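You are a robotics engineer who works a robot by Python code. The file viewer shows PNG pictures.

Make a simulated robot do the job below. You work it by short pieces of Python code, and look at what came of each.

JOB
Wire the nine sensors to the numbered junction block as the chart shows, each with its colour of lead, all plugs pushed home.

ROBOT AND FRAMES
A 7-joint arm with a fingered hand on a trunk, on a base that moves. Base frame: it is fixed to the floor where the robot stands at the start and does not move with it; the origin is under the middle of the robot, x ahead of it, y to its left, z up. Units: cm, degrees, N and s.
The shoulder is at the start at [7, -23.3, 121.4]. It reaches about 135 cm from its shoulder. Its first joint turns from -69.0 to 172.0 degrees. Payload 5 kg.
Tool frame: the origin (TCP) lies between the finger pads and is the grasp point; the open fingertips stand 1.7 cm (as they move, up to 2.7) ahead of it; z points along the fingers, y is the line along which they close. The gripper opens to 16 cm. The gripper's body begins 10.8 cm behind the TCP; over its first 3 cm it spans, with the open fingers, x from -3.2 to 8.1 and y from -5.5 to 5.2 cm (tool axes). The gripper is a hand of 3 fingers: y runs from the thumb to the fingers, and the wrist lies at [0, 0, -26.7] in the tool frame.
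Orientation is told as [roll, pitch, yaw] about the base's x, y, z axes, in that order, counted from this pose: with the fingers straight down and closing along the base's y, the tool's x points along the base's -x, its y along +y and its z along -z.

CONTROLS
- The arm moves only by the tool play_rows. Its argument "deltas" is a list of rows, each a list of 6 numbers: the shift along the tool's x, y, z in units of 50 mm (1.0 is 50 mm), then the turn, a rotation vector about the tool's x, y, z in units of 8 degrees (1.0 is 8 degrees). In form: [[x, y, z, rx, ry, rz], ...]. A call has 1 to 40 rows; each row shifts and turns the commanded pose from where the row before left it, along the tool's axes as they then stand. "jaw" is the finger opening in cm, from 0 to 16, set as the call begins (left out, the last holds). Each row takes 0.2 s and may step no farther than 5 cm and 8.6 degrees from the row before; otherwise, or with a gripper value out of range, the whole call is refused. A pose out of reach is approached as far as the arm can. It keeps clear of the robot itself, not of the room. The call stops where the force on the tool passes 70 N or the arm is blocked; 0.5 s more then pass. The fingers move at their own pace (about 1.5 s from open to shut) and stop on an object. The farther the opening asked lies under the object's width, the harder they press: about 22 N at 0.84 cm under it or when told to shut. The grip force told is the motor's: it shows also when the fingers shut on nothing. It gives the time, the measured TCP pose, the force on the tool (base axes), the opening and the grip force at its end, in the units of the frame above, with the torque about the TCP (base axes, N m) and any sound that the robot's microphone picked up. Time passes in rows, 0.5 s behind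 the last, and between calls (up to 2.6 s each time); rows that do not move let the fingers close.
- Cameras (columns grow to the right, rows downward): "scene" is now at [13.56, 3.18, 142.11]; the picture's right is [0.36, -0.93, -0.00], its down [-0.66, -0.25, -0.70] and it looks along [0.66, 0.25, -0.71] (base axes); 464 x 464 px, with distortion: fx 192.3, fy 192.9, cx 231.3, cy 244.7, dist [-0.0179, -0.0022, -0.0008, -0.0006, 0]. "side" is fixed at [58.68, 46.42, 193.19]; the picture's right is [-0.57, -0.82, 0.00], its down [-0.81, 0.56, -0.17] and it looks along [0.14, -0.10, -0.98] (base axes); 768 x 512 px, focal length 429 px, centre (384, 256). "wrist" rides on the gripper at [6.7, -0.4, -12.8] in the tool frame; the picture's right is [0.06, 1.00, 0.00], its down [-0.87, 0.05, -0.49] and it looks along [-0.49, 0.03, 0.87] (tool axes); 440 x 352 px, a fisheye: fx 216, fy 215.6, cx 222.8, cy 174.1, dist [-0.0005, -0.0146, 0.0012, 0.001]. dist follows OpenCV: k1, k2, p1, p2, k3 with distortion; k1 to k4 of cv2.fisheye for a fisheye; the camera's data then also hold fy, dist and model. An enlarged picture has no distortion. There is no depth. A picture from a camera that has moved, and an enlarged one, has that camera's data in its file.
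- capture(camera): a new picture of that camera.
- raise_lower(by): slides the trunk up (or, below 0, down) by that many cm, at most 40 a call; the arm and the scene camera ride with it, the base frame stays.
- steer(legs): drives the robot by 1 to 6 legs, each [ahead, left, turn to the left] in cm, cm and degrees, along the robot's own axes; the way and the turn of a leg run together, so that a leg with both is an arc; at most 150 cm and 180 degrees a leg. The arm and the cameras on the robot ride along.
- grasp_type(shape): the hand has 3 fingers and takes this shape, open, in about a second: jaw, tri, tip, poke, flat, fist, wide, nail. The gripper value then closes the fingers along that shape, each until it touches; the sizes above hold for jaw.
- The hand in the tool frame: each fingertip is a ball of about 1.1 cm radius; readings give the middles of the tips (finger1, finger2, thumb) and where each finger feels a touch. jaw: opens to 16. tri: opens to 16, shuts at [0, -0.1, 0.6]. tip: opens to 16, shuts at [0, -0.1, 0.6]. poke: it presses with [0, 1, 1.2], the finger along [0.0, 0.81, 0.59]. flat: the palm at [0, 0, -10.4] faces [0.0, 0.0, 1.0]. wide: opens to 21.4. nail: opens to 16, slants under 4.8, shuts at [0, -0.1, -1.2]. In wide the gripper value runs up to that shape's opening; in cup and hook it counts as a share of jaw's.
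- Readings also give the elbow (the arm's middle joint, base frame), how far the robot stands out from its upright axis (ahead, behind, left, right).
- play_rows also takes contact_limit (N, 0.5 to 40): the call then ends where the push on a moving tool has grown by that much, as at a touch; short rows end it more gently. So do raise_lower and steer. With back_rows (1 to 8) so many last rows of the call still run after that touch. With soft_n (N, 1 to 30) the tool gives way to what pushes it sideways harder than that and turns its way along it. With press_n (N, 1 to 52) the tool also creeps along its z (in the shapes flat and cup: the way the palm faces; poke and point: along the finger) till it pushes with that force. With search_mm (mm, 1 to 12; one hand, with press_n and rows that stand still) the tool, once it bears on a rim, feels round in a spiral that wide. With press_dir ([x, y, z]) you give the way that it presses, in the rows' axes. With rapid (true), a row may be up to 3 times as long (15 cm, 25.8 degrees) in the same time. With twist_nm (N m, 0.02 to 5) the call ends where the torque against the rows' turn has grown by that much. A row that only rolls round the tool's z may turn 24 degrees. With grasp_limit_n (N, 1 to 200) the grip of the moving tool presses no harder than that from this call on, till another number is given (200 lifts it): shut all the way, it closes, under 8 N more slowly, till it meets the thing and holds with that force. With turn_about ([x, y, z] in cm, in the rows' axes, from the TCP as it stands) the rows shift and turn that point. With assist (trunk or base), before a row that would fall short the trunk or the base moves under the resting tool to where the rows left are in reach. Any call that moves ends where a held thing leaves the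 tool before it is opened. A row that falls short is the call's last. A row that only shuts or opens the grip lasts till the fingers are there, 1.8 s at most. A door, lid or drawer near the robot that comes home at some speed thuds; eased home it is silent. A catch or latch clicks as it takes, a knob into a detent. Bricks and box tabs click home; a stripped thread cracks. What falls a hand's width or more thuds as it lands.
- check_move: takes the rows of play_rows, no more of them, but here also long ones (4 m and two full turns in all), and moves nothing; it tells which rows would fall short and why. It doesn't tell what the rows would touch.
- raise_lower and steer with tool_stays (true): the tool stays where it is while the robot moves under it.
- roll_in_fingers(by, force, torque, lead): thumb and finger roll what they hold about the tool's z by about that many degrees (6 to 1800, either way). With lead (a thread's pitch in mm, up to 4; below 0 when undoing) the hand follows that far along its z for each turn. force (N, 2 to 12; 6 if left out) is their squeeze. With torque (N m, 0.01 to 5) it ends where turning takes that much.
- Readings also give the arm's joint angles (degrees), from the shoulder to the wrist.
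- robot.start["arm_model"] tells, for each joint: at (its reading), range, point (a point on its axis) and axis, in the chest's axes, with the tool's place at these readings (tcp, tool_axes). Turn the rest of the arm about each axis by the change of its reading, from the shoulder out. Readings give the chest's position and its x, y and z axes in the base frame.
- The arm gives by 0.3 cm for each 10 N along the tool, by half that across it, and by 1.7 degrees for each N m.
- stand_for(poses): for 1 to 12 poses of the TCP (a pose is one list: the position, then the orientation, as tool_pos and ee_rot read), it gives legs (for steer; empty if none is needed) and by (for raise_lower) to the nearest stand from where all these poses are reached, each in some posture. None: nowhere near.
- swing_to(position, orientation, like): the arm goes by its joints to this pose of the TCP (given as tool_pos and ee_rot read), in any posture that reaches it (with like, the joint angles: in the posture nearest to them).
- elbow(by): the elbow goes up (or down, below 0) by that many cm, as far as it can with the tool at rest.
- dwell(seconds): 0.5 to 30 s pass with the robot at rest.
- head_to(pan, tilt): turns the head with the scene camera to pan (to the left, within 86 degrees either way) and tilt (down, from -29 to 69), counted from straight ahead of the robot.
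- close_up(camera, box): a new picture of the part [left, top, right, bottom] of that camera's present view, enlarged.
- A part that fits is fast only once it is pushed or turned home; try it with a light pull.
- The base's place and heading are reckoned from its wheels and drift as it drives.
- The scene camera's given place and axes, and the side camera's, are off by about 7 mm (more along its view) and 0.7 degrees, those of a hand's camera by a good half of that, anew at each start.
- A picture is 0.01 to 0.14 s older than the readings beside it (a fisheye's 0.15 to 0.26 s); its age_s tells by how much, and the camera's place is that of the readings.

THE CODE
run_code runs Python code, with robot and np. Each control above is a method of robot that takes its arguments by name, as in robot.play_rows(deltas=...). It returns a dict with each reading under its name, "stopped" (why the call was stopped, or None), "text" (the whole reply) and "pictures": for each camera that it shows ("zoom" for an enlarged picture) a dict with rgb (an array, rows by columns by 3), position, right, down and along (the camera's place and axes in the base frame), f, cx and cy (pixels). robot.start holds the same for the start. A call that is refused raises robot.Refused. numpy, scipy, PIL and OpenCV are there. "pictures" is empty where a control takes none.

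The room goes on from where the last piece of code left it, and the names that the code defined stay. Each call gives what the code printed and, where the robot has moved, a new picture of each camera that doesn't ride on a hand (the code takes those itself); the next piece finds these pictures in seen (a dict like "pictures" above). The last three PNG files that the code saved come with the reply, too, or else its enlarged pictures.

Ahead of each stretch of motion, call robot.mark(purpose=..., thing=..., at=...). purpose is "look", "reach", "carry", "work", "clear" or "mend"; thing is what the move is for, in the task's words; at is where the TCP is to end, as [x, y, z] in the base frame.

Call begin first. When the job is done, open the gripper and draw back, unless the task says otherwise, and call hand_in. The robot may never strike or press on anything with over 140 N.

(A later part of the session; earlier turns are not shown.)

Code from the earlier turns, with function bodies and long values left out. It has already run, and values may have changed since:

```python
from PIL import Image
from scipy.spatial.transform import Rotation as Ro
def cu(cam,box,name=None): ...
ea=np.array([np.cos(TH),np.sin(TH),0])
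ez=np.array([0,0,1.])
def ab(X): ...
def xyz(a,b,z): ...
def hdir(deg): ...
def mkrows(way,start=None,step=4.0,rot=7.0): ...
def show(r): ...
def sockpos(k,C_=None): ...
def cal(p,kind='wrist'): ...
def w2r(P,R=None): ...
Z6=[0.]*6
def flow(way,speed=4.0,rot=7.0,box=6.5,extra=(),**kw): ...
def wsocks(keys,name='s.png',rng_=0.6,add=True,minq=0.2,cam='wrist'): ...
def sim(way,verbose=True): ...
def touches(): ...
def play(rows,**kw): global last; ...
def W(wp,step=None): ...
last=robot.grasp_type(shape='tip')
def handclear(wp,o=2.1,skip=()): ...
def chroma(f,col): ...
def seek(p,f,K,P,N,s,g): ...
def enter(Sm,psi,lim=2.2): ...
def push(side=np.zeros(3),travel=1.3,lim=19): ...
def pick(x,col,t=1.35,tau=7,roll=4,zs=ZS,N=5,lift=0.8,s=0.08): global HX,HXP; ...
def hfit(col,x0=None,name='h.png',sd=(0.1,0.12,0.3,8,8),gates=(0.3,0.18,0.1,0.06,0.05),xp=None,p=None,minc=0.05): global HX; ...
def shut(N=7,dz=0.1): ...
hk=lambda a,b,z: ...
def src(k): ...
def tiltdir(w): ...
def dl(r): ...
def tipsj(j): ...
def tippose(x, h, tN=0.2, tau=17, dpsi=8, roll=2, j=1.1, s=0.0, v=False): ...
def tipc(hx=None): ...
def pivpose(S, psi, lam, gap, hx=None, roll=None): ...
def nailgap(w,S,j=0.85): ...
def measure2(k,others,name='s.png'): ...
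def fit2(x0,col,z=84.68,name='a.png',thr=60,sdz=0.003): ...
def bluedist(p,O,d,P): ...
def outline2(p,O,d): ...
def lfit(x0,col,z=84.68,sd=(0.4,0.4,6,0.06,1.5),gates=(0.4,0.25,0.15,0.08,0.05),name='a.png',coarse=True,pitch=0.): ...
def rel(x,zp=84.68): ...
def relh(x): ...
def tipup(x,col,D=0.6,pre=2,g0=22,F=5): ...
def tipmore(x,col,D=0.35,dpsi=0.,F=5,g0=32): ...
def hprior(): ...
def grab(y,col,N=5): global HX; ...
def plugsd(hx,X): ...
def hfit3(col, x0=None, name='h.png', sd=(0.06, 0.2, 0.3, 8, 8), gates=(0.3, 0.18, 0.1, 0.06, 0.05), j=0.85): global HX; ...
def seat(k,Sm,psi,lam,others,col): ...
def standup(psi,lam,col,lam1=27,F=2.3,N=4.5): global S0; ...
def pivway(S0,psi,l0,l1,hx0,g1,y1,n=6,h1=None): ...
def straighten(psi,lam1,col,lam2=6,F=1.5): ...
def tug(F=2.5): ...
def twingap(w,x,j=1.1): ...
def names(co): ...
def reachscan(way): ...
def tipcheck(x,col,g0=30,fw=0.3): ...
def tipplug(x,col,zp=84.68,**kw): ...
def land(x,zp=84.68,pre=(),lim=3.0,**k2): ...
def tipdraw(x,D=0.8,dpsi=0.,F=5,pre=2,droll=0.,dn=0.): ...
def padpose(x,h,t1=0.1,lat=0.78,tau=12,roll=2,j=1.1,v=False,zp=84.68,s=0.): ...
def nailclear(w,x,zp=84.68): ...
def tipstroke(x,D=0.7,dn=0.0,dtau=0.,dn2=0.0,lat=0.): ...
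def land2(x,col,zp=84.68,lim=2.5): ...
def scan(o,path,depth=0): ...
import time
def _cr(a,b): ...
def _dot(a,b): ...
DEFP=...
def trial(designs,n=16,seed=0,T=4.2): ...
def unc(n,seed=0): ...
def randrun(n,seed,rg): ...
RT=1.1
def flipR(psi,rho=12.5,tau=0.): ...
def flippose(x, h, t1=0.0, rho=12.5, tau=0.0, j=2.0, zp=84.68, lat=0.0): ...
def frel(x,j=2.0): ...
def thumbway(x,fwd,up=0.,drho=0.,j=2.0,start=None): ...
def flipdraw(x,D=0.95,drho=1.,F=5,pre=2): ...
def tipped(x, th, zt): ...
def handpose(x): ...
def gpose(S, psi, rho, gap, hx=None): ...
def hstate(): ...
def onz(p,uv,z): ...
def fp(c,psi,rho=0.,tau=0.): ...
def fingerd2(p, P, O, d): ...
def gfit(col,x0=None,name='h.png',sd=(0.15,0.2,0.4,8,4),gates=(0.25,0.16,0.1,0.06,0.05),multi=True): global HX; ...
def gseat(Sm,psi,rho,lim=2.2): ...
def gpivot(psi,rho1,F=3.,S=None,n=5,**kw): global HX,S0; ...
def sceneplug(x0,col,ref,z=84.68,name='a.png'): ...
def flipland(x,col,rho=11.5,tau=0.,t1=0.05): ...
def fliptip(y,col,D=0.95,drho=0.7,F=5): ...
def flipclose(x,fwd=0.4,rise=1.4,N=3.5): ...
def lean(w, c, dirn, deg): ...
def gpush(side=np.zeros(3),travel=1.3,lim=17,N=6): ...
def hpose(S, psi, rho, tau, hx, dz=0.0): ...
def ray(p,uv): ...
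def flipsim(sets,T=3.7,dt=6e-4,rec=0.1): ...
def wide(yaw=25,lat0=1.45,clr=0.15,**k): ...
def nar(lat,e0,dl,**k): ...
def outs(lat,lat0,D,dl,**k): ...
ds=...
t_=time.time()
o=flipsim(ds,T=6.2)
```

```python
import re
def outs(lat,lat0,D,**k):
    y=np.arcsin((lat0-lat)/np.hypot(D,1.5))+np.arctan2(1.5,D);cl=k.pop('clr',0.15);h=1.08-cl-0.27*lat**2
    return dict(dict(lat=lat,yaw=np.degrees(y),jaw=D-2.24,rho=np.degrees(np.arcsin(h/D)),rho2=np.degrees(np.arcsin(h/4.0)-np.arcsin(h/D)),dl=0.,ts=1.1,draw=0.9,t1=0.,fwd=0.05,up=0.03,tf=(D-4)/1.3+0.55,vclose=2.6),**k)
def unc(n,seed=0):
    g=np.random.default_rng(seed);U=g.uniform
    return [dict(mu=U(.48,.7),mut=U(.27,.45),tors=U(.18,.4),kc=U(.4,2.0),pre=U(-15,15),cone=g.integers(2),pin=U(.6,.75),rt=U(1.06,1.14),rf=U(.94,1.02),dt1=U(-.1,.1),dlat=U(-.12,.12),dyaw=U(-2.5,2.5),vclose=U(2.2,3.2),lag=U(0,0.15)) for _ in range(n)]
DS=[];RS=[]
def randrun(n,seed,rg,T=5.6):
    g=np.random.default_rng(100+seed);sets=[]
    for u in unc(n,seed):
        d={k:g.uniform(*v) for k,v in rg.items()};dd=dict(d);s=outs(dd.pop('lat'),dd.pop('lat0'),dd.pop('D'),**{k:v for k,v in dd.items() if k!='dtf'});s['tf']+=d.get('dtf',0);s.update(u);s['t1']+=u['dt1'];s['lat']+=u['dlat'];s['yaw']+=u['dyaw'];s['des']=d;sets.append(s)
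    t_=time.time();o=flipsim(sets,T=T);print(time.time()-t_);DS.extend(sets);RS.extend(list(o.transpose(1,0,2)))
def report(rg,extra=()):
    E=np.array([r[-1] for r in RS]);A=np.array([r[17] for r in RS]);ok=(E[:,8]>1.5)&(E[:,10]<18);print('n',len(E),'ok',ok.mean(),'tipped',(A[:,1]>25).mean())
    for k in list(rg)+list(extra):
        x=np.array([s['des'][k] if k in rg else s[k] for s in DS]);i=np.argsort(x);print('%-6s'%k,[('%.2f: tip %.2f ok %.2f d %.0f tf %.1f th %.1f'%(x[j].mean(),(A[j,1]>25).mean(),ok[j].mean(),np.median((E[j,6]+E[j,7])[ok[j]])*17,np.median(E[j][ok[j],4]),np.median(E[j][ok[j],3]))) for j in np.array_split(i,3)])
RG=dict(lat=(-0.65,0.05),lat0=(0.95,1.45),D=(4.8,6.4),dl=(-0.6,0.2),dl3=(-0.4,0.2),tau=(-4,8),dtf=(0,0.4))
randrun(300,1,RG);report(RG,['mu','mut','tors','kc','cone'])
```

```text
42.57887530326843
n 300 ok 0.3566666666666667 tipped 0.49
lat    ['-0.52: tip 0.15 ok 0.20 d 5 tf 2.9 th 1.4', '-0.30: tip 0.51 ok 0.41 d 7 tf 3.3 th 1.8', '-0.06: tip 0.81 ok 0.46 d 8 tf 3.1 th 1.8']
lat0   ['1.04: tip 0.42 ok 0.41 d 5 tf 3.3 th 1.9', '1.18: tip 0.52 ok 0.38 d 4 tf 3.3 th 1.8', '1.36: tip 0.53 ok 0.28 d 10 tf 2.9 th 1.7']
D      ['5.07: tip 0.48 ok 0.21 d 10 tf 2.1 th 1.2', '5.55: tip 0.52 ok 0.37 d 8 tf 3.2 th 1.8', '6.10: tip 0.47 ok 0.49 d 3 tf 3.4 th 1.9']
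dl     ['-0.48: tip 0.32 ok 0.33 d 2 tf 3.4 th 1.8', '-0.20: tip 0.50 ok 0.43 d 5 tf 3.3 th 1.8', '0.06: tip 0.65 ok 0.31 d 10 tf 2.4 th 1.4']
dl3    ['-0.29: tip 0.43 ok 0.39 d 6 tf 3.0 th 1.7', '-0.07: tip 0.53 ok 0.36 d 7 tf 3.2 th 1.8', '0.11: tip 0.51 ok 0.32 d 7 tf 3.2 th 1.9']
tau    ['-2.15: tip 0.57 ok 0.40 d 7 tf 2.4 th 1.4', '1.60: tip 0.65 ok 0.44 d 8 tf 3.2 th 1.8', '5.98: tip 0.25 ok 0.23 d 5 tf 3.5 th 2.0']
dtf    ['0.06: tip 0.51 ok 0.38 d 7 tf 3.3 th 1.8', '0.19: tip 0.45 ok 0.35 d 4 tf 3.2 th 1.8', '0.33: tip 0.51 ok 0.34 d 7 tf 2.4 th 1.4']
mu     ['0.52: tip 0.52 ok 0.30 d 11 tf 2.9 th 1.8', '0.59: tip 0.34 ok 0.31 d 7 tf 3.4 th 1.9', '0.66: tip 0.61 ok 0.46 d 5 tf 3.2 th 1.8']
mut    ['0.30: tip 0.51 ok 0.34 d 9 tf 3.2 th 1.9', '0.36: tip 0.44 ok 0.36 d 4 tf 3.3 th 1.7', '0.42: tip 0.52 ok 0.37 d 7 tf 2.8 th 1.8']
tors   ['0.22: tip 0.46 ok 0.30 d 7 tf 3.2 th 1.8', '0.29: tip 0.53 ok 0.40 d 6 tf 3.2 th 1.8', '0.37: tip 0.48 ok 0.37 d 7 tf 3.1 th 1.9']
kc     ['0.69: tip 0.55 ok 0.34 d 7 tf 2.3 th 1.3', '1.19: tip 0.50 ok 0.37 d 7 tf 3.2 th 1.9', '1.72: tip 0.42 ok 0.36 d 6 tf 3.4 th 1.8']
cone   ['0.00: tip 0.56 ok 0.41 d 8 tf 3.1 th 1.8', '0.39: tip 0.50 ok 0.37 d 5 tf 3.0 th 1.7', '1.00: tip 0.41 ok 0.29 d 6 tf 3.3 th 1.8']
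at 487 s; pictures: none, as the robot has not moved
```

```python
HP=dict(mu=0.55,tors=0.28,kp=25.,rf=0.97,rt=1.1,tf0=2.5,b0=26.,ky=14.,kc=1.,rho0=-8.,x0=0.,tau0=0.)
def holesim(sets,T,dt=6e-4,rec=0.1):
    # each set has keys=[(time,dx,dy,dz,rho,tau,grip,press),...]: shifts of the pinch in the start's upright frame (X to the thumb, Y left)
    B=len(sets);p={k:np.array([s.get(k,v) for s in sets],float) for k,v in HP.items()};Z=np.array([0,0,1.]);m=4e-4;I=m*1.6;tg=np.arange(0,T+0.02,0.01)
    KF=np.array([[np.interp(tg,np.array(s['keys'])[:,0],np.array(s['keys'])[:,j]) for j in range(1,8)] for s in sets]).transpose(2,0,1)
    def handR(rho,tau):
        a=np.radians(rho);c_,s_=np.cos(a),np.sin(a);o=0*a;M=np.stack([np.c_[o,-c_,s_],np.c_[o-1,o,o],np.c_[o,-s_,-c_]],1);a=np.radians(tau)[:,None]
        return np.stack([M[:,0],np.cos(a)*M[:,1]-np.sin(a)*M[:,2],np.sin(a)*M[:,1]+np.cos(a)*M[:,2]],1)
    R=handR(KF[0,:,3],KF[0,:,4]);b=np.radians(p['b0']);dT=np.c_[0*b,-np.sin(b),np.cos(b)];nT=np.c_[0*b,np.cos(b),np.sin(b)];h=np.sqrt((0.73+p['rf']-0.08)**2-2.25)
    yf=0.65;OT=np.array([0,yf,0.6])-h[:,None]*nT+p['tf0'][:,None]*dT;yt=(_dot(OT,nT)-(0.73+p['rt']-0.1)-0.42*np.sin(b))/np.cos(b);q=np.c_[-yt,yf+0*b,yf+0*b];qc=q-np.array([3.,1.5,1.5])/p['ky'][:,None]
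    CGr=np.array([0,0.1,0.6]);d=np.einsum('bij,bj->bi',R,dT);O=-0.65*d+np.array([0,0,-0.05]);A0=O-np.einsum('bij,bj->bi',R,OT-CGr);c=O-1.5*d;v=np.zeros((B,3));w=np.zeros((B,3));H0=O+0.65*d
    own=np.array([0,1,2]);T0_=np.array([[0,0,.42],[1.5,0,.6],[-1.5,0,.6]]);sg=np.array([[0,-1,0],[0,1,0],[0,1,0.]]);rad=np.c_[p['rt'],p['rf'],p['rf']];LK=np.array([[0,-.51,-.86],[0,.78,-.63],[0,.78,-.63]])
    br=np.zeros((B,6,3));bt=np.zeros((B,6));Xo=None;V=np.zeros((B,3,3));defl=np.zeros((B,3));Fh=np.zeros((B,3));Fg=np.zeros((B,3));fn=np.zeros((B,6));dz=np.zeros(B);out=[];pc=np.array([0,0,0,1,1,1]);ci=np.array([0,1,2,0,1,2])
    for it in range(int(T/dt)):
        t=it*dt;i=int(t/0.01);f=t/0.01-i;K=KF[i]*(1-f)+KF[i+1]*f;R=handR(K[:,3],K[:,4]);dz+=dt*0.2*(Fh[:,2]-K[:,6])*(K[:,6]>0.01)
        touch=(fn[:,:3]+fn[:,3:])>0.3;sq=np.clip((K[:,5]-Fg[:,0])/2,-1,1)*np.where(K[:,5]>8,3.,1.2);qc-=dt*np.where(touch,sq[:,None],1.2);qc=np.maximum(qc,-1.6)
        qn=qc+Fg/p['ky'][:,None]*[0.6,1,1];qn[:,1:]=np.maximum(qn[:,1:],np.maximum(1.15-q[:,:1],-0.45));qc[:,1:]=np.where(touch[:,1:],qc[:,1:],np.maximum(qc[:,1:],np.maximum(1.15-q[:,:1],1.0-0.06*K[:,5:6]-(q[:,:1]-1.5).clip(0,1))));q+=dt/0.03*(qn-q)
        defl+=dt/0.03*(Fh/np.array([45,45,20.])-defl);A=A0+K[:,:3]+defl+dz[:,None]*Z
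        X=A[:,None]+(T0_+sg*q[...,None]-CGr)@R.transpose(0,2,1);V=V if Xo is None else (X-Xo)/dt;Xo=X;O=c+1.5*d;L_=LK@R.transpose(0,2,1)
        Y=X-O[:,None];Yr=Y-_dot(Y,d[:,None])[...,None]*d[:,None];Lr=L_-_dot(L_,d[:,None])[...,None]*d[:,None];s_=np.clip(-_dot(Yr,Lr)/(_dot(Lr,Lr)+1e-3),0,1.2);Xc=X+s_[...,None]*L_
        Y=Xc-O[:,None];tt=-_dot(Y,d[:,None]);Yr=Y+tt[...,None]*d[:,None];rr=np.sqrt(_dot(Yr,Yr))+1e-9;er=Yr/rr[...,None];T3,R3,E3=tt[:,ci],rr[:,ci],er[:,ci]
        tn=np.where(pc==0,np.clip(T3,0,3),np.clip(T3,3,6));rn=np.where(pc==0,np.minimum(R3,0.73),0.2+np.clip(0.23-0.14*(tn-3),0,1));dist=np.hypot(T3-tn,R3-rn)+1e-9
        n=-((R3-rn)[...,None]*E3-(T3-tn)[...,None]*d[:,None])/dist[...,None];pen=rad[:,ci]-dist;r=Xc[:,ci]+n*(rad[:,ci]-pen/2)[...,None]-c[:,None]
        vr=v[:,None]+_cr(w[:,None],r)-V[:,ci];fn=np.maximum(p['kp'][:,None]*pen*(1+2*pen)-0.05*_dot(vr,n),0)*(pen>0)
        br+=vr*dt*150;br-=_dot(br,n)[...,None]*n;bt+=_dot(w[:,None],n)*dt*45
        k_=1/np.maximum(1,np.hypot(np.sqrt(_dot(br,br))/(p['mu'][:,None]*fn+1e-9),bt/(p['tors'][:,None]*fn+1e-9)));br*=k_[...,None];bt*=k_
        F=fn[...,None]*n-br;M=(_cr(r,F)-bt[...,None]*n).sum(1);Fs=F[:,:3]+F[:,3:];Fh=-Fs.sum(1);Fg=_dot(Fs,R[:,None,:,1])*[1,-1,-1]
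        e=H0-(O+0.65*d);Fp=np.c_[60*e[:,:2],100*np.maximum(e[:,2],0)];M+=_cr(2.15*d,Fp)+0.6*p['kc'][:,None]*-np.array([0,1.,0]);Ft=F.sum(1)+Fp-0.1*Z
        v+=dt*(Ft-0.02*v)/m;w+=dt*(M-0.03*w)/I;c+=dt*v;d+=dt*_cr(w,d);d/=np.sqrt(_dot(d,d))[:,None]
        if it%int(round(rec/dt))==0 or it==int(T/dt)-1:
            dt_=np.einsum('bij,bi->bj',R,d);Ot=np.einsum('bij,bi->bj',R,O-A)+CGr;xc=Ot+dt_*((0.55-Ot[:,2])/dt_[:,2])[:,None]
            out.append(np.c_[t+0*dz,Fp[:,2],np.hypot(Fp[:,0],Fp[:,1]),tt,fn[:,:3]+fn[:,3:],90-np.degrees(np.arccos(_dot(er[:,0],er[:,2])))/2,xc[:,0],np.degrees(np.arctan2(-dt_[:,1],dt_[:,2])),np.degrees(np.arcsin(dt_[:,0])),np.degrees(np.arccos(-d[:,2])),e[:,2]])
    return np.array(out)
HH='t Fz Flat t_th t_f1 t_f2 Nth N1 N2 delta x beta alpha lean lift'
def upright(rho0,b0=26,tf=2.5):  # shift of the pinch that stands the plug up
    L_=tf+0.45;a=np.radians(b0+rho0);return L_*np.sin(a),L_*(1-np.cos(a))
def plain(rho0,rho1,g0,g1):
    dx,du=upright(rho0);return dict(keys=[(0,0,0,0,rho0,0,g0,0),(0.3,0,0,0,rho0,0,g0,2.5),(1.3,dx,0,du,rho1,0,g0,2.5),(1.4,dx,0,du,rho1,0,g1,0),(1.5,dx,0,du,rho1,0,g1,0),(2.7,dx,0,du-1.2,rho1,0,g1,0)])
ds=[plain(-8,-8,3.5,4),plain(-8,-8,3.5,6),plain(-8,-8,2.5,7),plain(-8,-8,3.5,9),plain(-14,-14,3.5,6),plain(-20,-24,3.5,6),plain(-20,-24,3.5,9),plain(-8,-8,3.5,18)]
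t_=time.time();o=holesim(ds,2.7);print(time.time()-t_);print(HH)
for i in range(len(ds)): print(ds[i]['keys'][-1][4:],'max',o[:,i,1].max().round(1));print(o[[3,14,18,21,24,-1],i])
```

```text
6.0821897983551025
t Fz Flat t_th t_f1 t_f2 Nth N1 N2 delta x beta alpha lean lift
(-8, 0, 4, 0) max 9.1
[[ 0.3   1.01  0.52  1.56  2.5   2.5   3.62  2.42  2.42 34.02  0.   26.14  0.   18.14  0.01]
 [ 1.4   1.4   1.08  1.89  2.11  2.11  3.37  4.02  4.02 36.3   0.   10.46  0.    2.46  0.01]
 [ 1.8   6.24  0.09  1.88  2.06  2.06  4.29  4.28  4.28 36.71  0.    9.54  0.    1.54  0.06]
 [ 2.1   7.7   0.13  1.68  1.87  1.87  4.27  4.95  4.95 37.83  0.   10.15  0.    2.15  0.08]
 [ 2.4   8.47  0.08  1.39  1.61  1.61  4.36  5.59  5.59 39.09  0.   11.42  0.    3.42  0.08]
 [ 2.7   9.11  0.08  1.1   1.36  1.36  4.47  6.12  6.12 40.33  0.   12.92  0.    4.92  0.09]]
(-8, 0, 6, 0) max 10.1
[[ 0.3   1.01  0.52  1.56  2.5   2.5   3.62  2.42  2.42 34.02  0.   26.14  0.   18.14  0.01]
 [ 1.4   1.31  0.96  1.9   2.11  2.11  4.09  4.12  4.12 36.44  0.   10.21  0.    2.21  0.01]
 [ 1.8   6.05  0.16  1.89  2.04  2.04  6.26  4.87  4.87 37.69  0.    9.14  0.    1.14  0.06]
 [ 2.1   8.87  0.56  1.76  1.92  1.92  6.31  5.66  5.66 39.24  0.    9.77  0.    1.77  0.09]
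 [ 2.4   9.87  0.53  1.48  1.67  1.67  6.4   6.65  6.65 42.06  0.   11.99  0.    3.99  0.1 ]
 [ 2.7  10.08  0.74  1.12  1.46  1.46  6.62  7.    7.   45.    0.   15.53  0.    7.53  0.1 ]]
(-8, 0, 7, 0) max 10.5
[[ 0.3   1.01  0.68  1.55  2.5   2.5   3.03  2.39  2.39 33.97  0.   26.17  0.   18.17  0.01]
 [ 1.4   1.24  0.78  1.92  2.11  2.11  3.67  3.4   3.4  35.37  0.    9.51  0.    1.51  0.01]
 [ 1.8   5.88  0.47  1.91  2.02  2.02  7.28  4.89  4.89 37.72  0.    8.45  0.    0.45  0.06]
 [ 2.1   8.98  0.79  1.79  1.92  1.92  7.29  5.84  5.84 39.65  0.    9.39  0.    1.39  0.09]
 [ 2.4   9.76  0.76  1.48  1.67  1.67  7.24  6.95  6.95 43.86  0.   12.55  0.    4.55  0.1 ]
 [ 2.7  10.5   1.36  1.15  1.68  1.68  7.91  7.    7.   45.01  0.   16.19  0.    8.19  0.11]]
(-8, 0, 9, 0) max 11.9
[[ 0.3   1.01  0.52  1.56  2.5   2.5   3.62  2.42  2.42 34.02  0.   26.14  0.   18.14  0.01]
 [ 1.4   1.14  0.76  1.9   2.09  2.09  5.08  4.3   4.3  36.72  0.    9.92  0.    1.92  0.01]
 [ 1.8   5.67  1.54  1.81  2.22  2.22  9.57  7.    7.   45.01  0.   13.3   0.    5.3   0.06]
 [ 2.1   9.55  2.44  1.71  2.46  2.46 10.27  7.    7.   45.02  0.   16.08  0.    8.08  0.1 ]
 [ 2.4  10.7   3.36  1.37  2.66  2.66 12.38  7.    7.   45.05  0.   26.22  0.   18.22  0.11]
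 [ 2.7   1.1   0.19  0.21  1.04  1.04  1.27  0.    0.   64.38  0.   66.27  0.   58.27  0.01]]
(-14, 0, 6, 0) max 10.4
[[ 0.3   1.    0.57  1.56  2.5   2.5   3.62  2.41  2.41 34.01  0.   26.1   0.   12.1   0.01]
 [ 1.4   1.4   0.53  1.77  2.2   2.2   3.97  3.75  3.75 35.89  0.   15.71  0.    1.71  0.01]
 [ 1.8   5.99  0.71  1.76  2.11  2.11  6.5   4.65  4.65 37.3   0.   14.66  0.    0.66  0.06]
 [ 2.1   8.97  1.2   1.65  1.99  1.99  6.85  5.47  5.47 38.83  0.   15.18  0.    1.18  0.09]
 [ 2.4  10.16  1.2   1.38  1.76  1.76  7.01  6.51  6.51 41.54  0.   17.29  0.    3.29  0.1 ]
 [ 2.7  10.42  1.4   1.04  1.51  1.51  7.22  7.    7.   45.    0.   20.71  0.    6.71  0.1 ]]
(-24, 0, 6, 0) max 11.3
[[ 0.3   0.98  0.62  1.56  2.5   2.5   3.61  2.41  2.41 34.01  0.   26.07  0.    6.07  0.01]
 [ 1.4   2.18  1.03  1.67  2.44  2.44  5.41  3.    3.   34.81  0.   23.51  0.    0.49  0.02]
 [ 1.8   6.75  2.14  1.66  2.36  2.36  7.58  4.16  4.16 36.5   0.   23.32  0.    0.68  0.07]
 [ 2.1   9.43  2.46  1.53  2.22  2.22  8.12  5.34  5.34 38.57  0.   24.44  0.    0.44  0.09]
 [ 2.4  10.83  2.53  1.3   1.98  1.98  8.45  6.49  6.49 41.45  0.   26.5   0.    2.5   0.11]
 [ 2.7  11.31  2.9   0.99  1.82  1.82  8.88  7.    7.   45.01  0.   29.91  0.    5.91  0.11]]
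(-24, 0, 9, 0) max 8.9
[[   0.3     0.98    0.62    1.56    2.5     2.5     3.61    2.41    2.41   34.01    0.     26.07    0.      6.07    0.01]
 [   1.4     2.09    1.14    1.68    2.43    2.43    6.13    3.22    3.22   35.1     0.     23.41    0.      0.59    0.02]
 [   1.8     5.81    2.49    1.61    2.21    2.21   10.5     6.92    6.92   43.55    0.     26.14    0.      2.14    0.06]
 [   2.1     8.91    4.65    1.53    3.07    3.07   12.19    6.8     6.8    45.92    0.     30.75    0.      6.75    0.09]
 [   2.4     0.      0.29   -1.1    -0.74   -0.74    0.08    0.      0.     28.69    0.    170.67    0.    146.67   -1.55]
 [   2.7     0.74    0.36   -1.73   -2.77   -2.77    0.      0.      0.     60.27    0.   -104.33    0.    128.33    0.01]]
(-8, 0, 18, 0) max 3.8
[[   0.3     1.01    0.52    1.56    2.5     2.5     3.62    2.42    2.42   34.02    0.     26.14    0.     18.14    0.01]
 [   1.4     0.94    0.39    1.91    2.07    2.07    6.69    4.8     4.8    37.53    0.      9.57    0.      1.57    0.01]
 [   1.8     3.81    4.71    1.57    2.99    2.99   12.03    6.99    6.99   45.44    0.     27.22    0.     19.22    0.04]
 [   2.1     0.      0.21   -2.27   -0.99   -0.99    0.      0.      0.     68.39    0.    175.62    0.    167.62   -1.51]
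 [   2.4     0.16    0.13   -2.05   -3.08   -3.08    0.      0.      0.     63.2     0.   -103.85    0.    111.85    0.  ]
 [   2.7     0.22    0.09   -0.64   -1.61   -1.61    0.      0.      0.     75.02    0.    -49.62    0.     57.62    0.  ]]
at 487 s; pictures: none, as the robot has not moved
```

```python
for c in ['side','scene','wrist']:
    p=robot.capture(camera=c)['pictures'][c];Image.fromarray(p['rgb']).resize((p['rgb'].shape[1]*2,p['rgb'].shape[0]*2),Image.LANCZOS).save(c+'_.png')
print(hstate(),last['joints'] if 'joints' in last else last.keys())
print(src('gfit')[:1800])
```

```text
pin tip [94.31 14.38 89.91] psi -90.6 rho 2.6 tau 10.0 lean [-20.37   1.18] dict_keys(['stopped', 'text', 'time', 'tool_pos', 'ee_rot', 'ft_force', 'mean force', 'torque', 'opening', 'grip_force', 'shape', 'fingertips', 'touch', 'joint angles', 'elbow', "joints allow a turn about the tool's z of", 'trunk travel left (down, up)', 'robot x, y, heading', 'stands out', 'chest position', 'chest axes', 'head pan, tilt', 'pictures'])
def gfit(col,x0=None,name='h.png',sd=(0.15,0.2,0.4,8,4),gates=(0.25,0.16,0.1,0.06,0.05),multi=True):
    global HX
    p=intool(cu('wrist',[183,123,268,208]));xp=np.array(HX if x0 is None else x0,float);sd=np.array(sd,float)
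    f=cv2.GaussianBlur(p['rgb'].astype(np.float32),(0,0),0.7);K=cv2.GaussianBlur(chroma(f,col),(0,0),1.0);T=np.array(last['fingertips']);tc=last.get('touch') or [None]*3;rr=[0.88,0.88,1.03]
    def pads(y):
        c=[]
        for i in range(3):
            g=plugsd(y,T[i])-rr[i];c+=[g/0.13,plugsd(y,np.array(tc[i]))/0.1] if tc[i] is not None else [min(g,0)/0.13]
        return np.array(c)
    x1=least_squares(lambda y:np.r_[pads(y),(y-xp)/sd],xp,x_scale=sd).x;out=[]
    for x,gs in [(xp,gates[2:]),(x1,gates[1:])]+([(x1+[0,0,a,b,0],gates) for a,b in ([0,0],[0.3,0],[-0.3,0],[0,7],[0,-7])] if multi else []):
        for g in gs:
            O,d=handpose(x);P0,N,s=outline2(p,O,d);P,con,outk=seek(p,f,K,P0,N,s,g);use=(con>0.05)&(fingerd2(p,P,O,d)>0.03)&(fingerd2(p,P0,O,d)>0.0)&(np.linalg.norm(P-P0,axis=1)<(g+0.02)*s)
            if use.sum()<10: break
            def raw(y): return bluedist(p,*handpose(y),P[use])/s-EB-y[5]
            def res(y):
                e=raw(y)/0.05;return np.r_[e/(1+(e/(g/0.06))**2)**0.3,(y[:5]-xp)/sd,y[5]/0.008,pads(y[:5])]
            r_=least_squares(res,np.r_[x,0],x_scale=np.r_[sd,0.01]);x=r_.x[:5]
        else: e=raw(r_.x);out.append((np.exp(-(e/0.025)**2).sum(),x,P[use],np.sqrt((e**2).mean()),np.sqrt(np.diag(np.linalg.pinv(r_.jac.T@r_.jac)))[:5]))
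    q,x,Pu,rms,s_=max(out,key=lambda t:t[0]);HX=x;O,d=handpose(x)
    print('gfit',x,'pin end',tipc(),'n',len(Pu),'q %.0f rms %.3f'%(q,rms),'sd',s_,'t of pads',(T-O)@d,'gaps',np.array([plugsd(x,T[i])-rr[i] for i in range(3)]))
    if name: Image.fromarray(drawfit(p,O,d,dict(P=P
at 490 s; pictures: side_.png, scene_.png, wrist_.png
```

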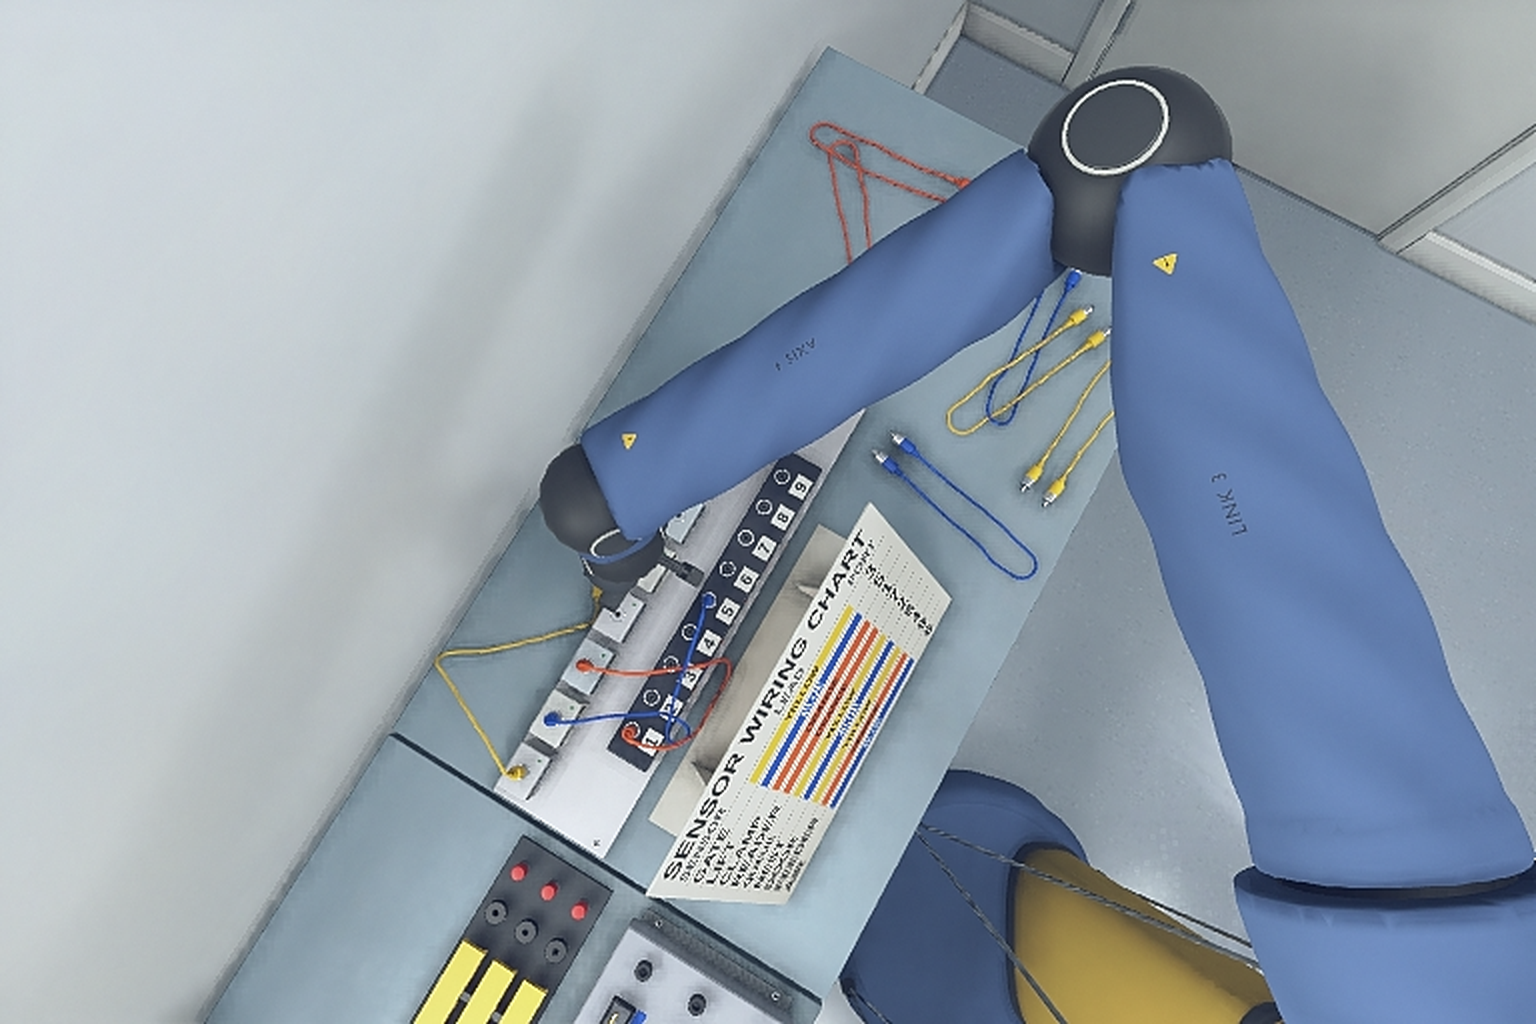

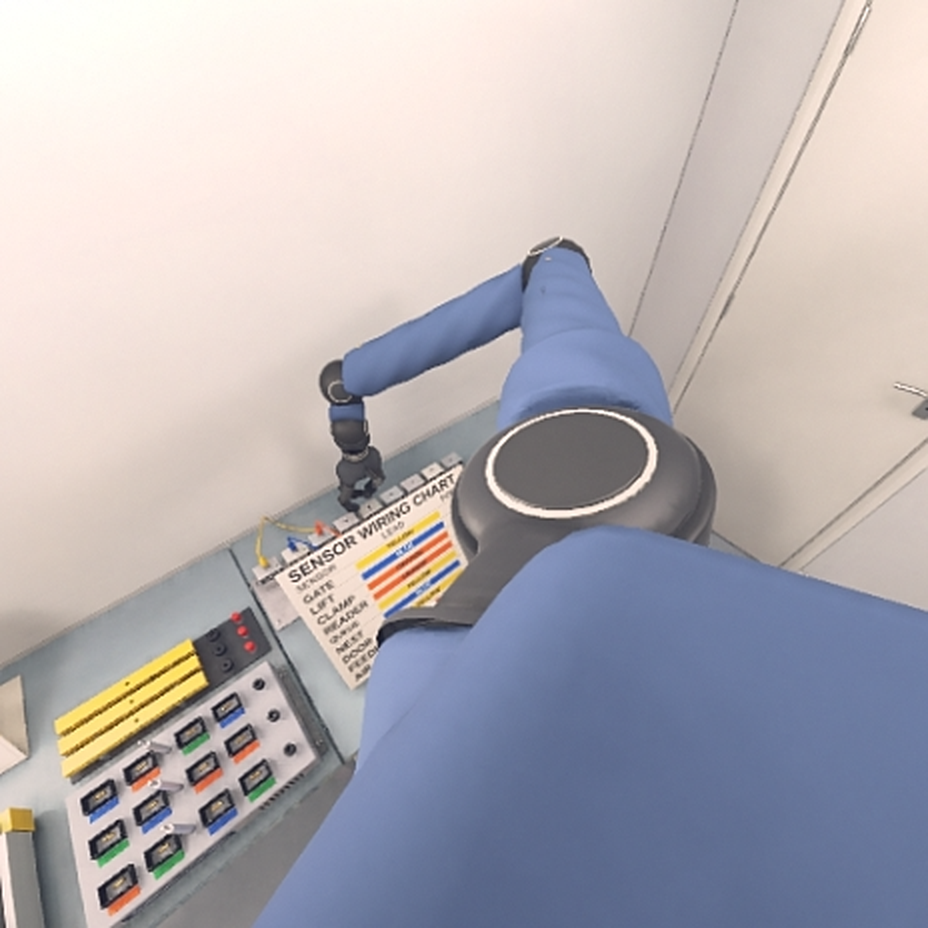

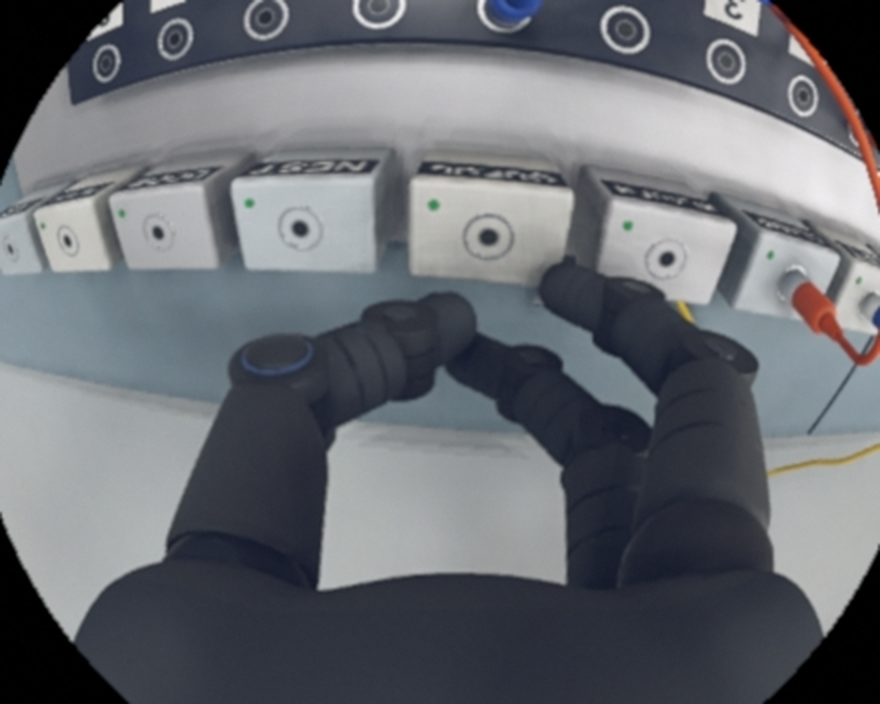

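```python
touches();print(last['fingertips'],last['opening'],last['joint angles'])
w1=fp((94.3,14.7,93.6),-90,3,10);w2=fp((98.0,17.0,93.0),-88,10,14)
print(handclear(w1,8.4),'|',handclear(w2,2.0));print(sim([w1,w2]))
for psi in (-20,0,15,30):
  for rho in (-16,-22):
    wp=gpose(sockpos('P3'),psi,rho,-1.0,hx=np.array([0,0.2,2.1,-rho,0]));print(psi,rho,handclear(wp,1.0),np.round(sim([w1,fp((95,20,100),(psi-90)/2,0,0),wp],False),1))
```

```text
touch [array([92.33, 18.31, 89.86]), None, None] tips [array([92.21, 18.56, 90.63]), array([95.18, 16.42, 91.44]), array([93.77, 12.18, 91.46])]
[[1.63, 4.46, 0.76], [-1.44, 2.32, 0.58], [-0.07, -1.94, 0.51]] 2.98 [72.1, 79.6, -98.5, 110.1, -62.7, -21.9, 55.3]
sens 2.1 block 9.1 wall 14.5 table 8.2 plug 6.3 CLAMP | sens 3.1 block 12.0 wall 10.9 table 7.4 plug 5.9 CLAMP
    [94. 15. 94.] [ 74.  79. -98. 110. -66. -21.  56.] m 18 chart 13.8 wall 14.2
    [98. 17. 94.] [ 74.  73. -98. 107. -71. -29.  60.] m 13 chart 15.6 wall 11.4
(13.019138937834846, 13.80914413368182, 11.383009472566343, 0.014458049866384453)
-20 -16 sens 0.7 block 0.5 wall 16.7 table 4.8 plug 5.3 P1 [ 6.7 11.   9.3  0. ]
-20 -22 sens 0.0 block 0.3 wall 14.1 table 4.8 plug 5.4 P1 [ 6.7 12.7  9.3  0. ]
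0 -16 sens 0.5 block 0.5 wall 16.2 table 4.8 plug 2.9 CLAMP [ 6.7 11.3  9.2  0. ]
0 -22 sens -0.1 block 0.3 wall 13.5 table 4.8 plug 2.8 CLAMP [ 6.7 13.1  9.2  0. ]
15 -16 sens 0.7 block 0.5 wall 16.5 table 4.8 plug 1.2 CLAMP [ 6.8 11.2  9.2  0. ]
15 -22 sens 0.1 block 0.3 wall 13.9 table 4.8 plug 1.0 CLAMP [ 4.  12.9  9.1  0. ]
30 -16 sens 0.9 block 0.5 wall 17.2 table 4.8 plug 0.2 CLAMP [ 5.  10.7  9.2  0. ]
30 -22 sens 0.2 block 0.3 wall 14.9 table 4.8 plug -0.1 CLAMP [ 1.  12.3  9.1  0. ]
at 490 s; pictures: none, as the robot has not moved
```

```python
robot.mark(purpose='reach',thing='yellow lead plug (for port 3)',at=list(w2r(*w2)[0]))
r=play([Z6]+mkrows([W(w1,0.9)],rot=5),jaw=7.0,grasp_limit_n=5);show(r)
r=flow([W(w2)],speed=1.2,rot=4,jaw=2.0);touches()
p=robot.capture(camera='wrist')['pictures']['wrist'];Image.fromarray(p['rgb']).resize((880,704),Image.LANCZOS).save('w.png')
```

```text
t 493.2 stopped: None
  tool_pos [79.63, 51.82, 94.19] | ee_rot [-3.2, -9.9, 24.7] | ft_force [0.9, -0.6, -0.2] | torque [0.01, 0.02, 0.02] | opening 6.93 | grip_force 0.1 | fingertips [[1.5, 4.54, 0.56], [-1.52, 4.52, 0.56], [0.03, -4.61, 0.52]] | joint angles [73.5, 79.6, -97.1, 110.8, -66.1, -21.4, 56.5] | elbow [69.3, 11.6, 145.85]
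  * joints allow a turn about the tool's z of [110.0, -230.0]
rows 11
t 495.6 stopped: None
  tool_pos [81.9, 55.55, 93.56] | ee_rot [-9.9, -14.4, 26.9] | ft_force [0.4, 1.1, 0.5] | torque [-0.02, 0.01, -0.01] | opening 1.95 | grip_force 0.0 | fingertips [[1.52, 2.09, 0.56], [-1.49, 2.12, 0.61], [-0.01, -2.18, 0.47]] | joint angles [73.6, 73.1, -97.1, 107.9, -70.8, -29.0, 60.2] | elbow [71.25, 17.29, 143.76]
  * joints allow a turn about the tool's z of [110.0, -230.0]
   pinch ab [98.69 16.77 93.25] psi 155.1 tilt -17.3 roll -5.4 elbow ab [ 72. -13. 144.] chart 15.5 wall 11.5
   touch [] tips [array([96.54, 18.85, 92.3 ]), array([99.46, 18.97, 93.  ]), array([97.96, 14.71, 93.48])]
at 496 s; pictures: scene, side, w.png
```

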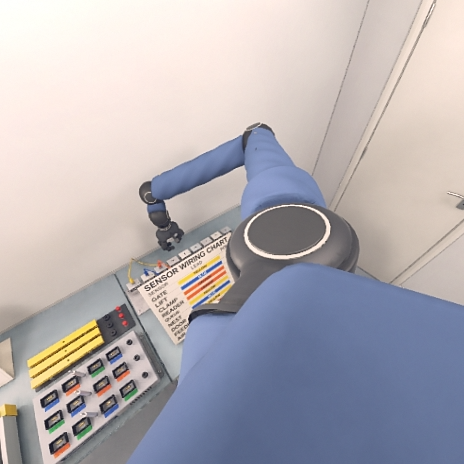

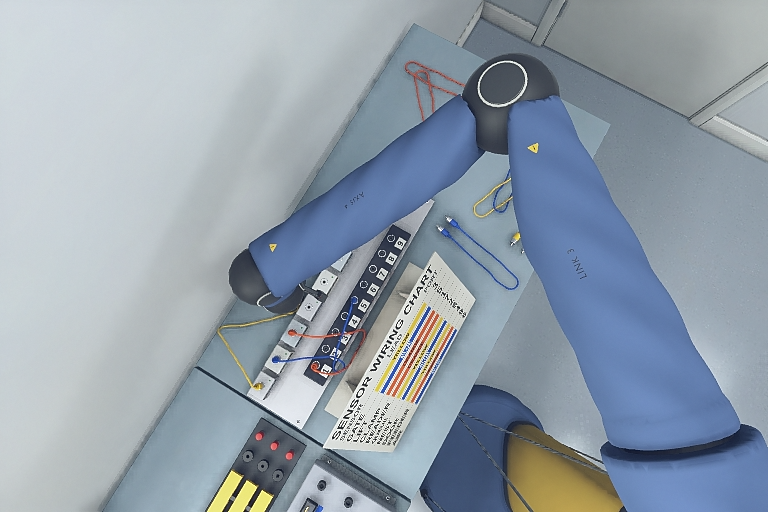

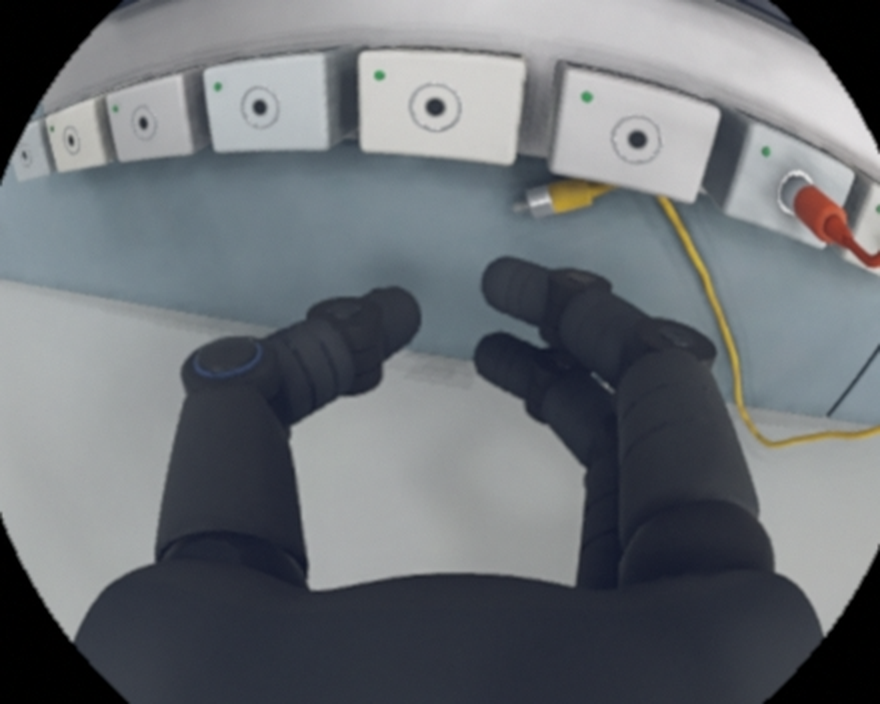

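```python
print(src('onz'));w=cal(robot.capture(camera='wrist')['pictures']['wrist'])
A=ab(onz(w,(527/2,204/2),84.75));B=ab(onz(w,(590/2,192/2),84.75));C=ab(onz(w,(662/2,198/2),84.2));print(A,B,C)
psi=np.degrees(np.arctan2(*(A-B)[[1,0]]));print(psi)
x=lfit([A[0],A[1],psi],'y',z=84.72,sd=(.5,.5,8,.15,1));frel(x)
obs=wsocks(['QUEUE','READER','NEST'],name='s.png',rng_=0.8,add=False)
for k,p,uv in obs: print(k,ab(onz(p,uv,sockpos(k)[2])-sockpos(k)))
cu('wrist',[230,50,370,140]);Image.fromarray(cu('wrist',[230,50,370,140])['rgb']).save('z.png')
```

```text
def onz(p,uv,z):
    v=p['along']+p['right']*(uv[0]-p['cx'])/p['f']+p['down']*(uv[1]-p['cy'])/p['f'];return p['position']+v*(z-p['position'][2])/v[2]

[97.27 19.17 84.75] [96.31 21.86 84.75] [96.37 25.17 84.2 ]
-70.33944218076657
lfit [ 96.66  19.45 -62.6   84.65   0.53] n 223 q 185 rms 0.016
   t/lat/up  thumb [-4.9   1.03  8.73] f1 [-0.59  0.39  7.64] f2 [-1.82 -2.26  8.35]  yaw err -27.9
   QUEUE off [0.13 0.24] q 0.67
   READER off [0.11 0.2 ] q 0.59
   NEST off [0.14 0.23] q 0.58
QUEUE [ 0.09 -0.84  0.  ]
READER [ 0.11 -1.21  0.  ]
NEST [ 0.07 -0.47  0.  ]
at 496 s; pictures: a.png, s.png, z.png
```

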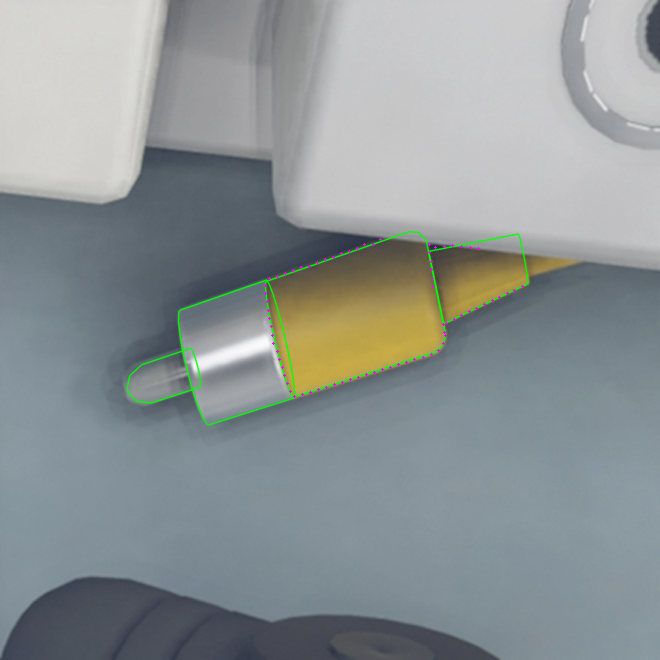

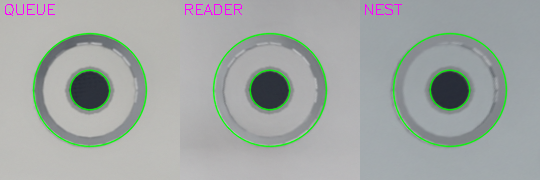

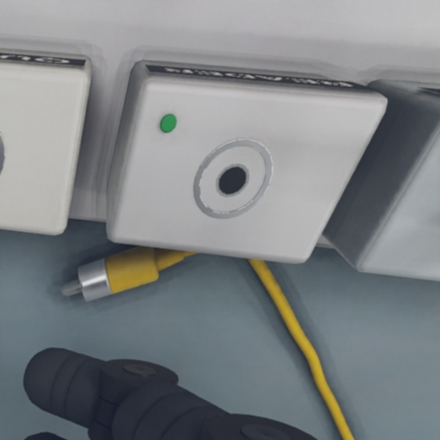

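```python
xy0=x.copy()
for D in (3,4,5,6):
  for tau in (5,12):
    y=xy0.copy();y[:2]+=D*ab(hdir(y[2]))[:2];wp=flippose(y,-0.3,rho=12,tau=tau,zp=y[3]);print(D,tau,y[:3],handclear(wp,2.0))
def onbody(x,h,t,psi,rho,tau,j=2.0):
    R=flipR(psi,rho,tau);return xyz(x[0],x[1],x[3]+0.73+RT+h)-t*hdir(x[2])-R@tipsj(j)[2],R
for psi in (-90,-100,-110):
  for tau in (0,8):
    wp=onbody(xy0,-0.2,1.2,psi,3,tau);print(psi,tau,handclear(wp,2.0),np.round(sim([wp],False),1))
```

```text
3 5 [ 98.04  16.78 -62.6 ] sens -2.0 block 6.8 wall 11.0 table 0.2 plug 3.7 CLAMP
3 12 [ 98.04  16.78 -62.6 ] sens -2.2 block 6.4 wall 11.6 table 0.0 plug 3.6 CLAMP
4 5 [ 98.5   15.89 -62.6 ] sens -1.7 block 7.2 wall 10.5 table 0.2 plug 4.6 CLAMP
4 12 [ 98.5   15.89 -62.6 ] sens -2.0 block 6.9 wall 11.2 table 0.0 plug 4.5 CLAMP
5 5 [ 98.96  15.01 -62.6 ] sens -1.2 block 7.7 wall 10.1 table 0.2 plug 5.6 CLAMP
5 12 [ 98.96  15.01 -62.6 ] sens -1.6 block 7.3 wall 10.7 table 0.0 plug 5.5 CLAMP
6 5 [ 99.43  14.12 -62.6 ] sens -0.8 block 8.1 wall 9.6 table 0.2 plug 6.6 CLAMP
6 12 [ 99.43  14.12 -62.6 ] sens -1.2 block 7.8 wall 10.2 table 0.0 plug 6.0 P5
-90 0 sens 0.2 block 8.9 wall 10.7 table 1.1 plug 1.4 CLAMP [13.9 16.4  7.4  0. ]
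-90 8 sens -0.4 block 8.6 wall 12.7 table 0.9 plug 0.7 CLAMP [15.6 15.2 11.2  0. ]
-100 0 sens 1.1 block 9.9 wall 10.1 table 1.1 plug 2.8 CLAMP [13.4 16.7  6.8  0. ]
-100 8 sens 0.5 block 9.6 wall 11.6 table 0.9 plug 1.9 CLAMP [14.7 15.5 10.4  0. ]
-110 0 sens 0.6 block 9.7 wall 9.5 table 1.1 plug 4.1 CLAMP [12.9 16.5  6.2  0. ]
-110 8 sens 0.1 block 9.1 wall 10.3 table 0.9 plug 3.2 CLAMP [13.8 15.8  9.6  0. ]
at 496 s; pictures: none, as the robot has not moved
```

```python
for D in (5,7,9):
  for tau in (0,-8):
   for dp in (0,-12):
    y=xy0.copy();y[:2]+=D*ab(hdir(y[2]))[:2];y[2]+=dp;wp=flippose(y,-0.3,rho=12,tau=tau,zp=y[3]);print(D,tau,y[:3],handclear(wp,2.0),np.round(sim([wp],False),1))
s=robot.capture(camera='side')['pictures']['side'];Image.fromarray(cu('side',[200,270,340,410])['rgb']).save('z.png')
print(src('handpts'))
```

```text
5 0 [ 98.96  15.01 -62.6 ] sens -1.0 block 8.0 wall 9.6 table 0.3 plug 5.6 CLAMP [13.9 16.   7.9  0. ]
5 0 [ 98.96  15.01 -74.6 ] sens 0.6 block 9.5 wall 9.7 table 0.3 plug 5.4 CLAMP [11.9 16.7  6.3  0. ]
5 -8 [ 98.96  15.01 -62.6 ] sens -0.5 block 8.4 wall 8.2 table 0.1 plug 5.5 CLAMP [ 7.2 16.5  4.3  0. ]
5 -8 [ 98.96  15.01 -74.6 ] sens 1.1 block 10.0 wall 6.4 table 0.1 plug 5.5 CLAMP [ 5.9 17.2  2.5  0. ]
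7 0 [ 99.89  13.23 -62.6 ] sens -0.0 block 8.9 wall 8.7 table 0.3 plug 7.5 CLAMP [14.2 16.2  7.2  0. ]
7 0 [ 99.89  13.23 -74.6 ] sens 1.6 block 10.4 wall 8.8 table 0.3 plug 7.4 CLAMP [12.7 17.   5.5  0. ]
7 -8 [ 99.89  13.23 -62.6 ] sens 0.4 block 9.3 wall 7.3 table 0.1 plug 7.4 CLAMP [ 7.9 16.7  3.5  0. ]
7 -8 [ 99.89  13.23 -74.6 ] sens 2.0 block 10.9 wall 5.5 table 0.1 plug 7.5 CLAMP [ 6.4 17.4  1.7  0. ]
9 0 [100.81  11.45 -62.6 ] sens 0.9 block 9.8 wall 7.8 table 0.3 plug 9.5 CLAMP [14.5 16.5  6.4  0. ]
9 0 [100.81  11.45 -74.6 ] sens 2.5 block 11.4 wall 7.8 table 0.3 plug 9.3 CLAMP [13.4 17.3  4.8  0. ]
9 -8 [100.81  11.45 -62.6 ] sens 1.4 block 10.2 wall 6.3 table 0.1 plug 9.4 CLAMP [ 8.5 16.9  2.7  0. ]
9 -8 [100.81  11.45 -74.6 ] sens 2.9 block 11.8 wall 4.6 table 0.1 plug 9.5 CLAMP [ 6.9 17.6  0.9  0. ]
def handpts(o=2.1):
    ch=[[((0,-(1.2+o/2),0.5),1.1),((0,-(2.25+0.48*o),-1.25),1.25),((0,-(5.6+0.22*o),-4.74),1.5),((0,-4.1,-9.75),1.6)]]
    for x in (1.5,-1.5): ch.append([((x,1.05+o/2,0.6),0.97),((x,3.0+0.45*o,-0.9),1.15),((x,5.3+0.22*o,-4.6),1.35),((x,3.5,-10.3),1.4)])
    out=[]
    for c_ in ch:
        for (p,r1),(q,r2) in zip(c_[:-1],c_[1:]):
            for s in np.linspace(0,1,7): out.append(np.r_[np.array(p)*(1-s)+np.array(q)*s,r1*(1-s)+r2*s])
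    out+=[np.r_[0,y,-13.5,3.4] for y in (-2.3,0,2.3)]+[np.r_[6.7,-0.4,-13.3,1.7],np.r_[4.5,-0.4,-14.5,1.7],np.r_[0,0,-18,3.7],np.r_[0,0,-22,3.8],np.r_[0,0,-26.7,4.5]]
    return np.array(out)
at 496 s; pictures: z.png
```

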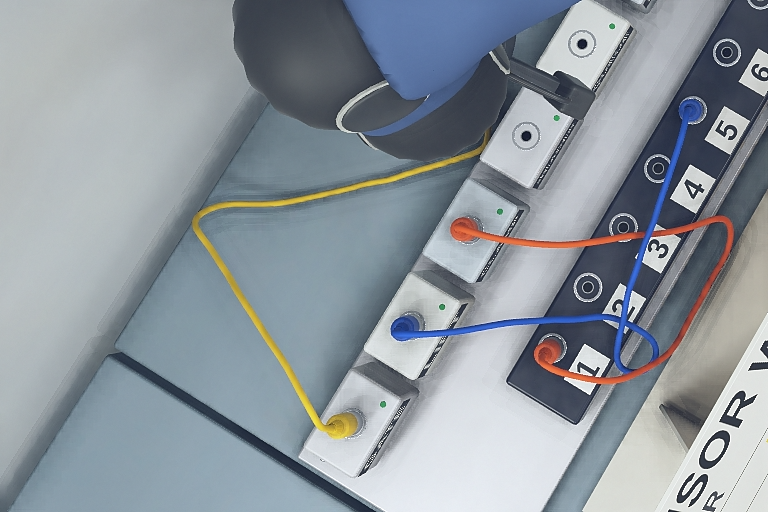

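```python
wp=onbody(xy0,0.8,1.1,-99,3,0);mid=(wp[0]+2.5*ez+0.8*ea,wp[1]);print(handclear(mid,2.0),'|',handclear(wp,2.0));print(sim([mid,wp]))
robot.mark(purpose='mend',thing='yellow lead plug (slide it clear of the sensors)',at=list(w2r(*wp)[0]))
r=flow([W(mid),W(wp)],speed=1.2,rot=4);touches()
x=lfit(xy0,'y',z=84.7,sd=(.4,.4,5,.1,.3));o=frel(x)
```

```text
sens 2.0 block 10.9 wall 9.3 table 4.6 plug 3.7 CLAMP | sens 1.2 block 9.9 wall 10.1 table 2.1 plug 2.8 CLAMP
    [97. 23. 90.] [ 72.  67. -95.  97. -72. -11.  66.] m 12 chart 17.1 wall 6.2
    [97. 23. 88.] [ 70.  66. -96.  97. -70. -12.  66.] m 14 chart 19.5 wall 6.8
(11.774380004789034, 17.11178032056729, 6.169967343006888, 0.004208385326752525)
rows 15
t 499.1 stopped: None
  tool_pos [78.2, 60.0, 87.82] | ee_rot [-3.2, 0.3, 15.9] | ft_force [0.2, 0.0, 0.7] | torque [0.01, 0.0, 0.01] | opening 1.95 | grip_force 0.0 | fingertips [[1.52, 2.09, 0.56], [-1.49, 2.12, 0.61], [-0.01, -2.18, 0.47]] | joint angles [71.0, 66.4, -96.5, 97.0, -70.1, -11.8, 66.2] | elbow [72.39, 23.19, 141.21]
  * joints allow a turn about the tool's z of [110.0, -240.0]
   pinch ab [97.06 22.28 87.29] psi 146.5 tilt -1.1 roll -5.8 elbow ab [ 76.  -8. 141.] chart 19.3 wall 7.0
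   touch [] tips [array([95.18, 24.79, 87.15]), array([98.16, 24.35, 87.08]), array([96.03, 20.35, 87.47])]
lfit [ 96.46  19.42 -62.95  84.75  -0.03] n 174 q 151 rms 0.010
   t/lat/up  thumb [ 1.02 -0.02  2.67] f1 [ 5.32 -1.29  2.38] f2 [ 3.58 -3.74  2.35]  yaw err -36.0
at 499 s; pictures: scene, side, a.png
```

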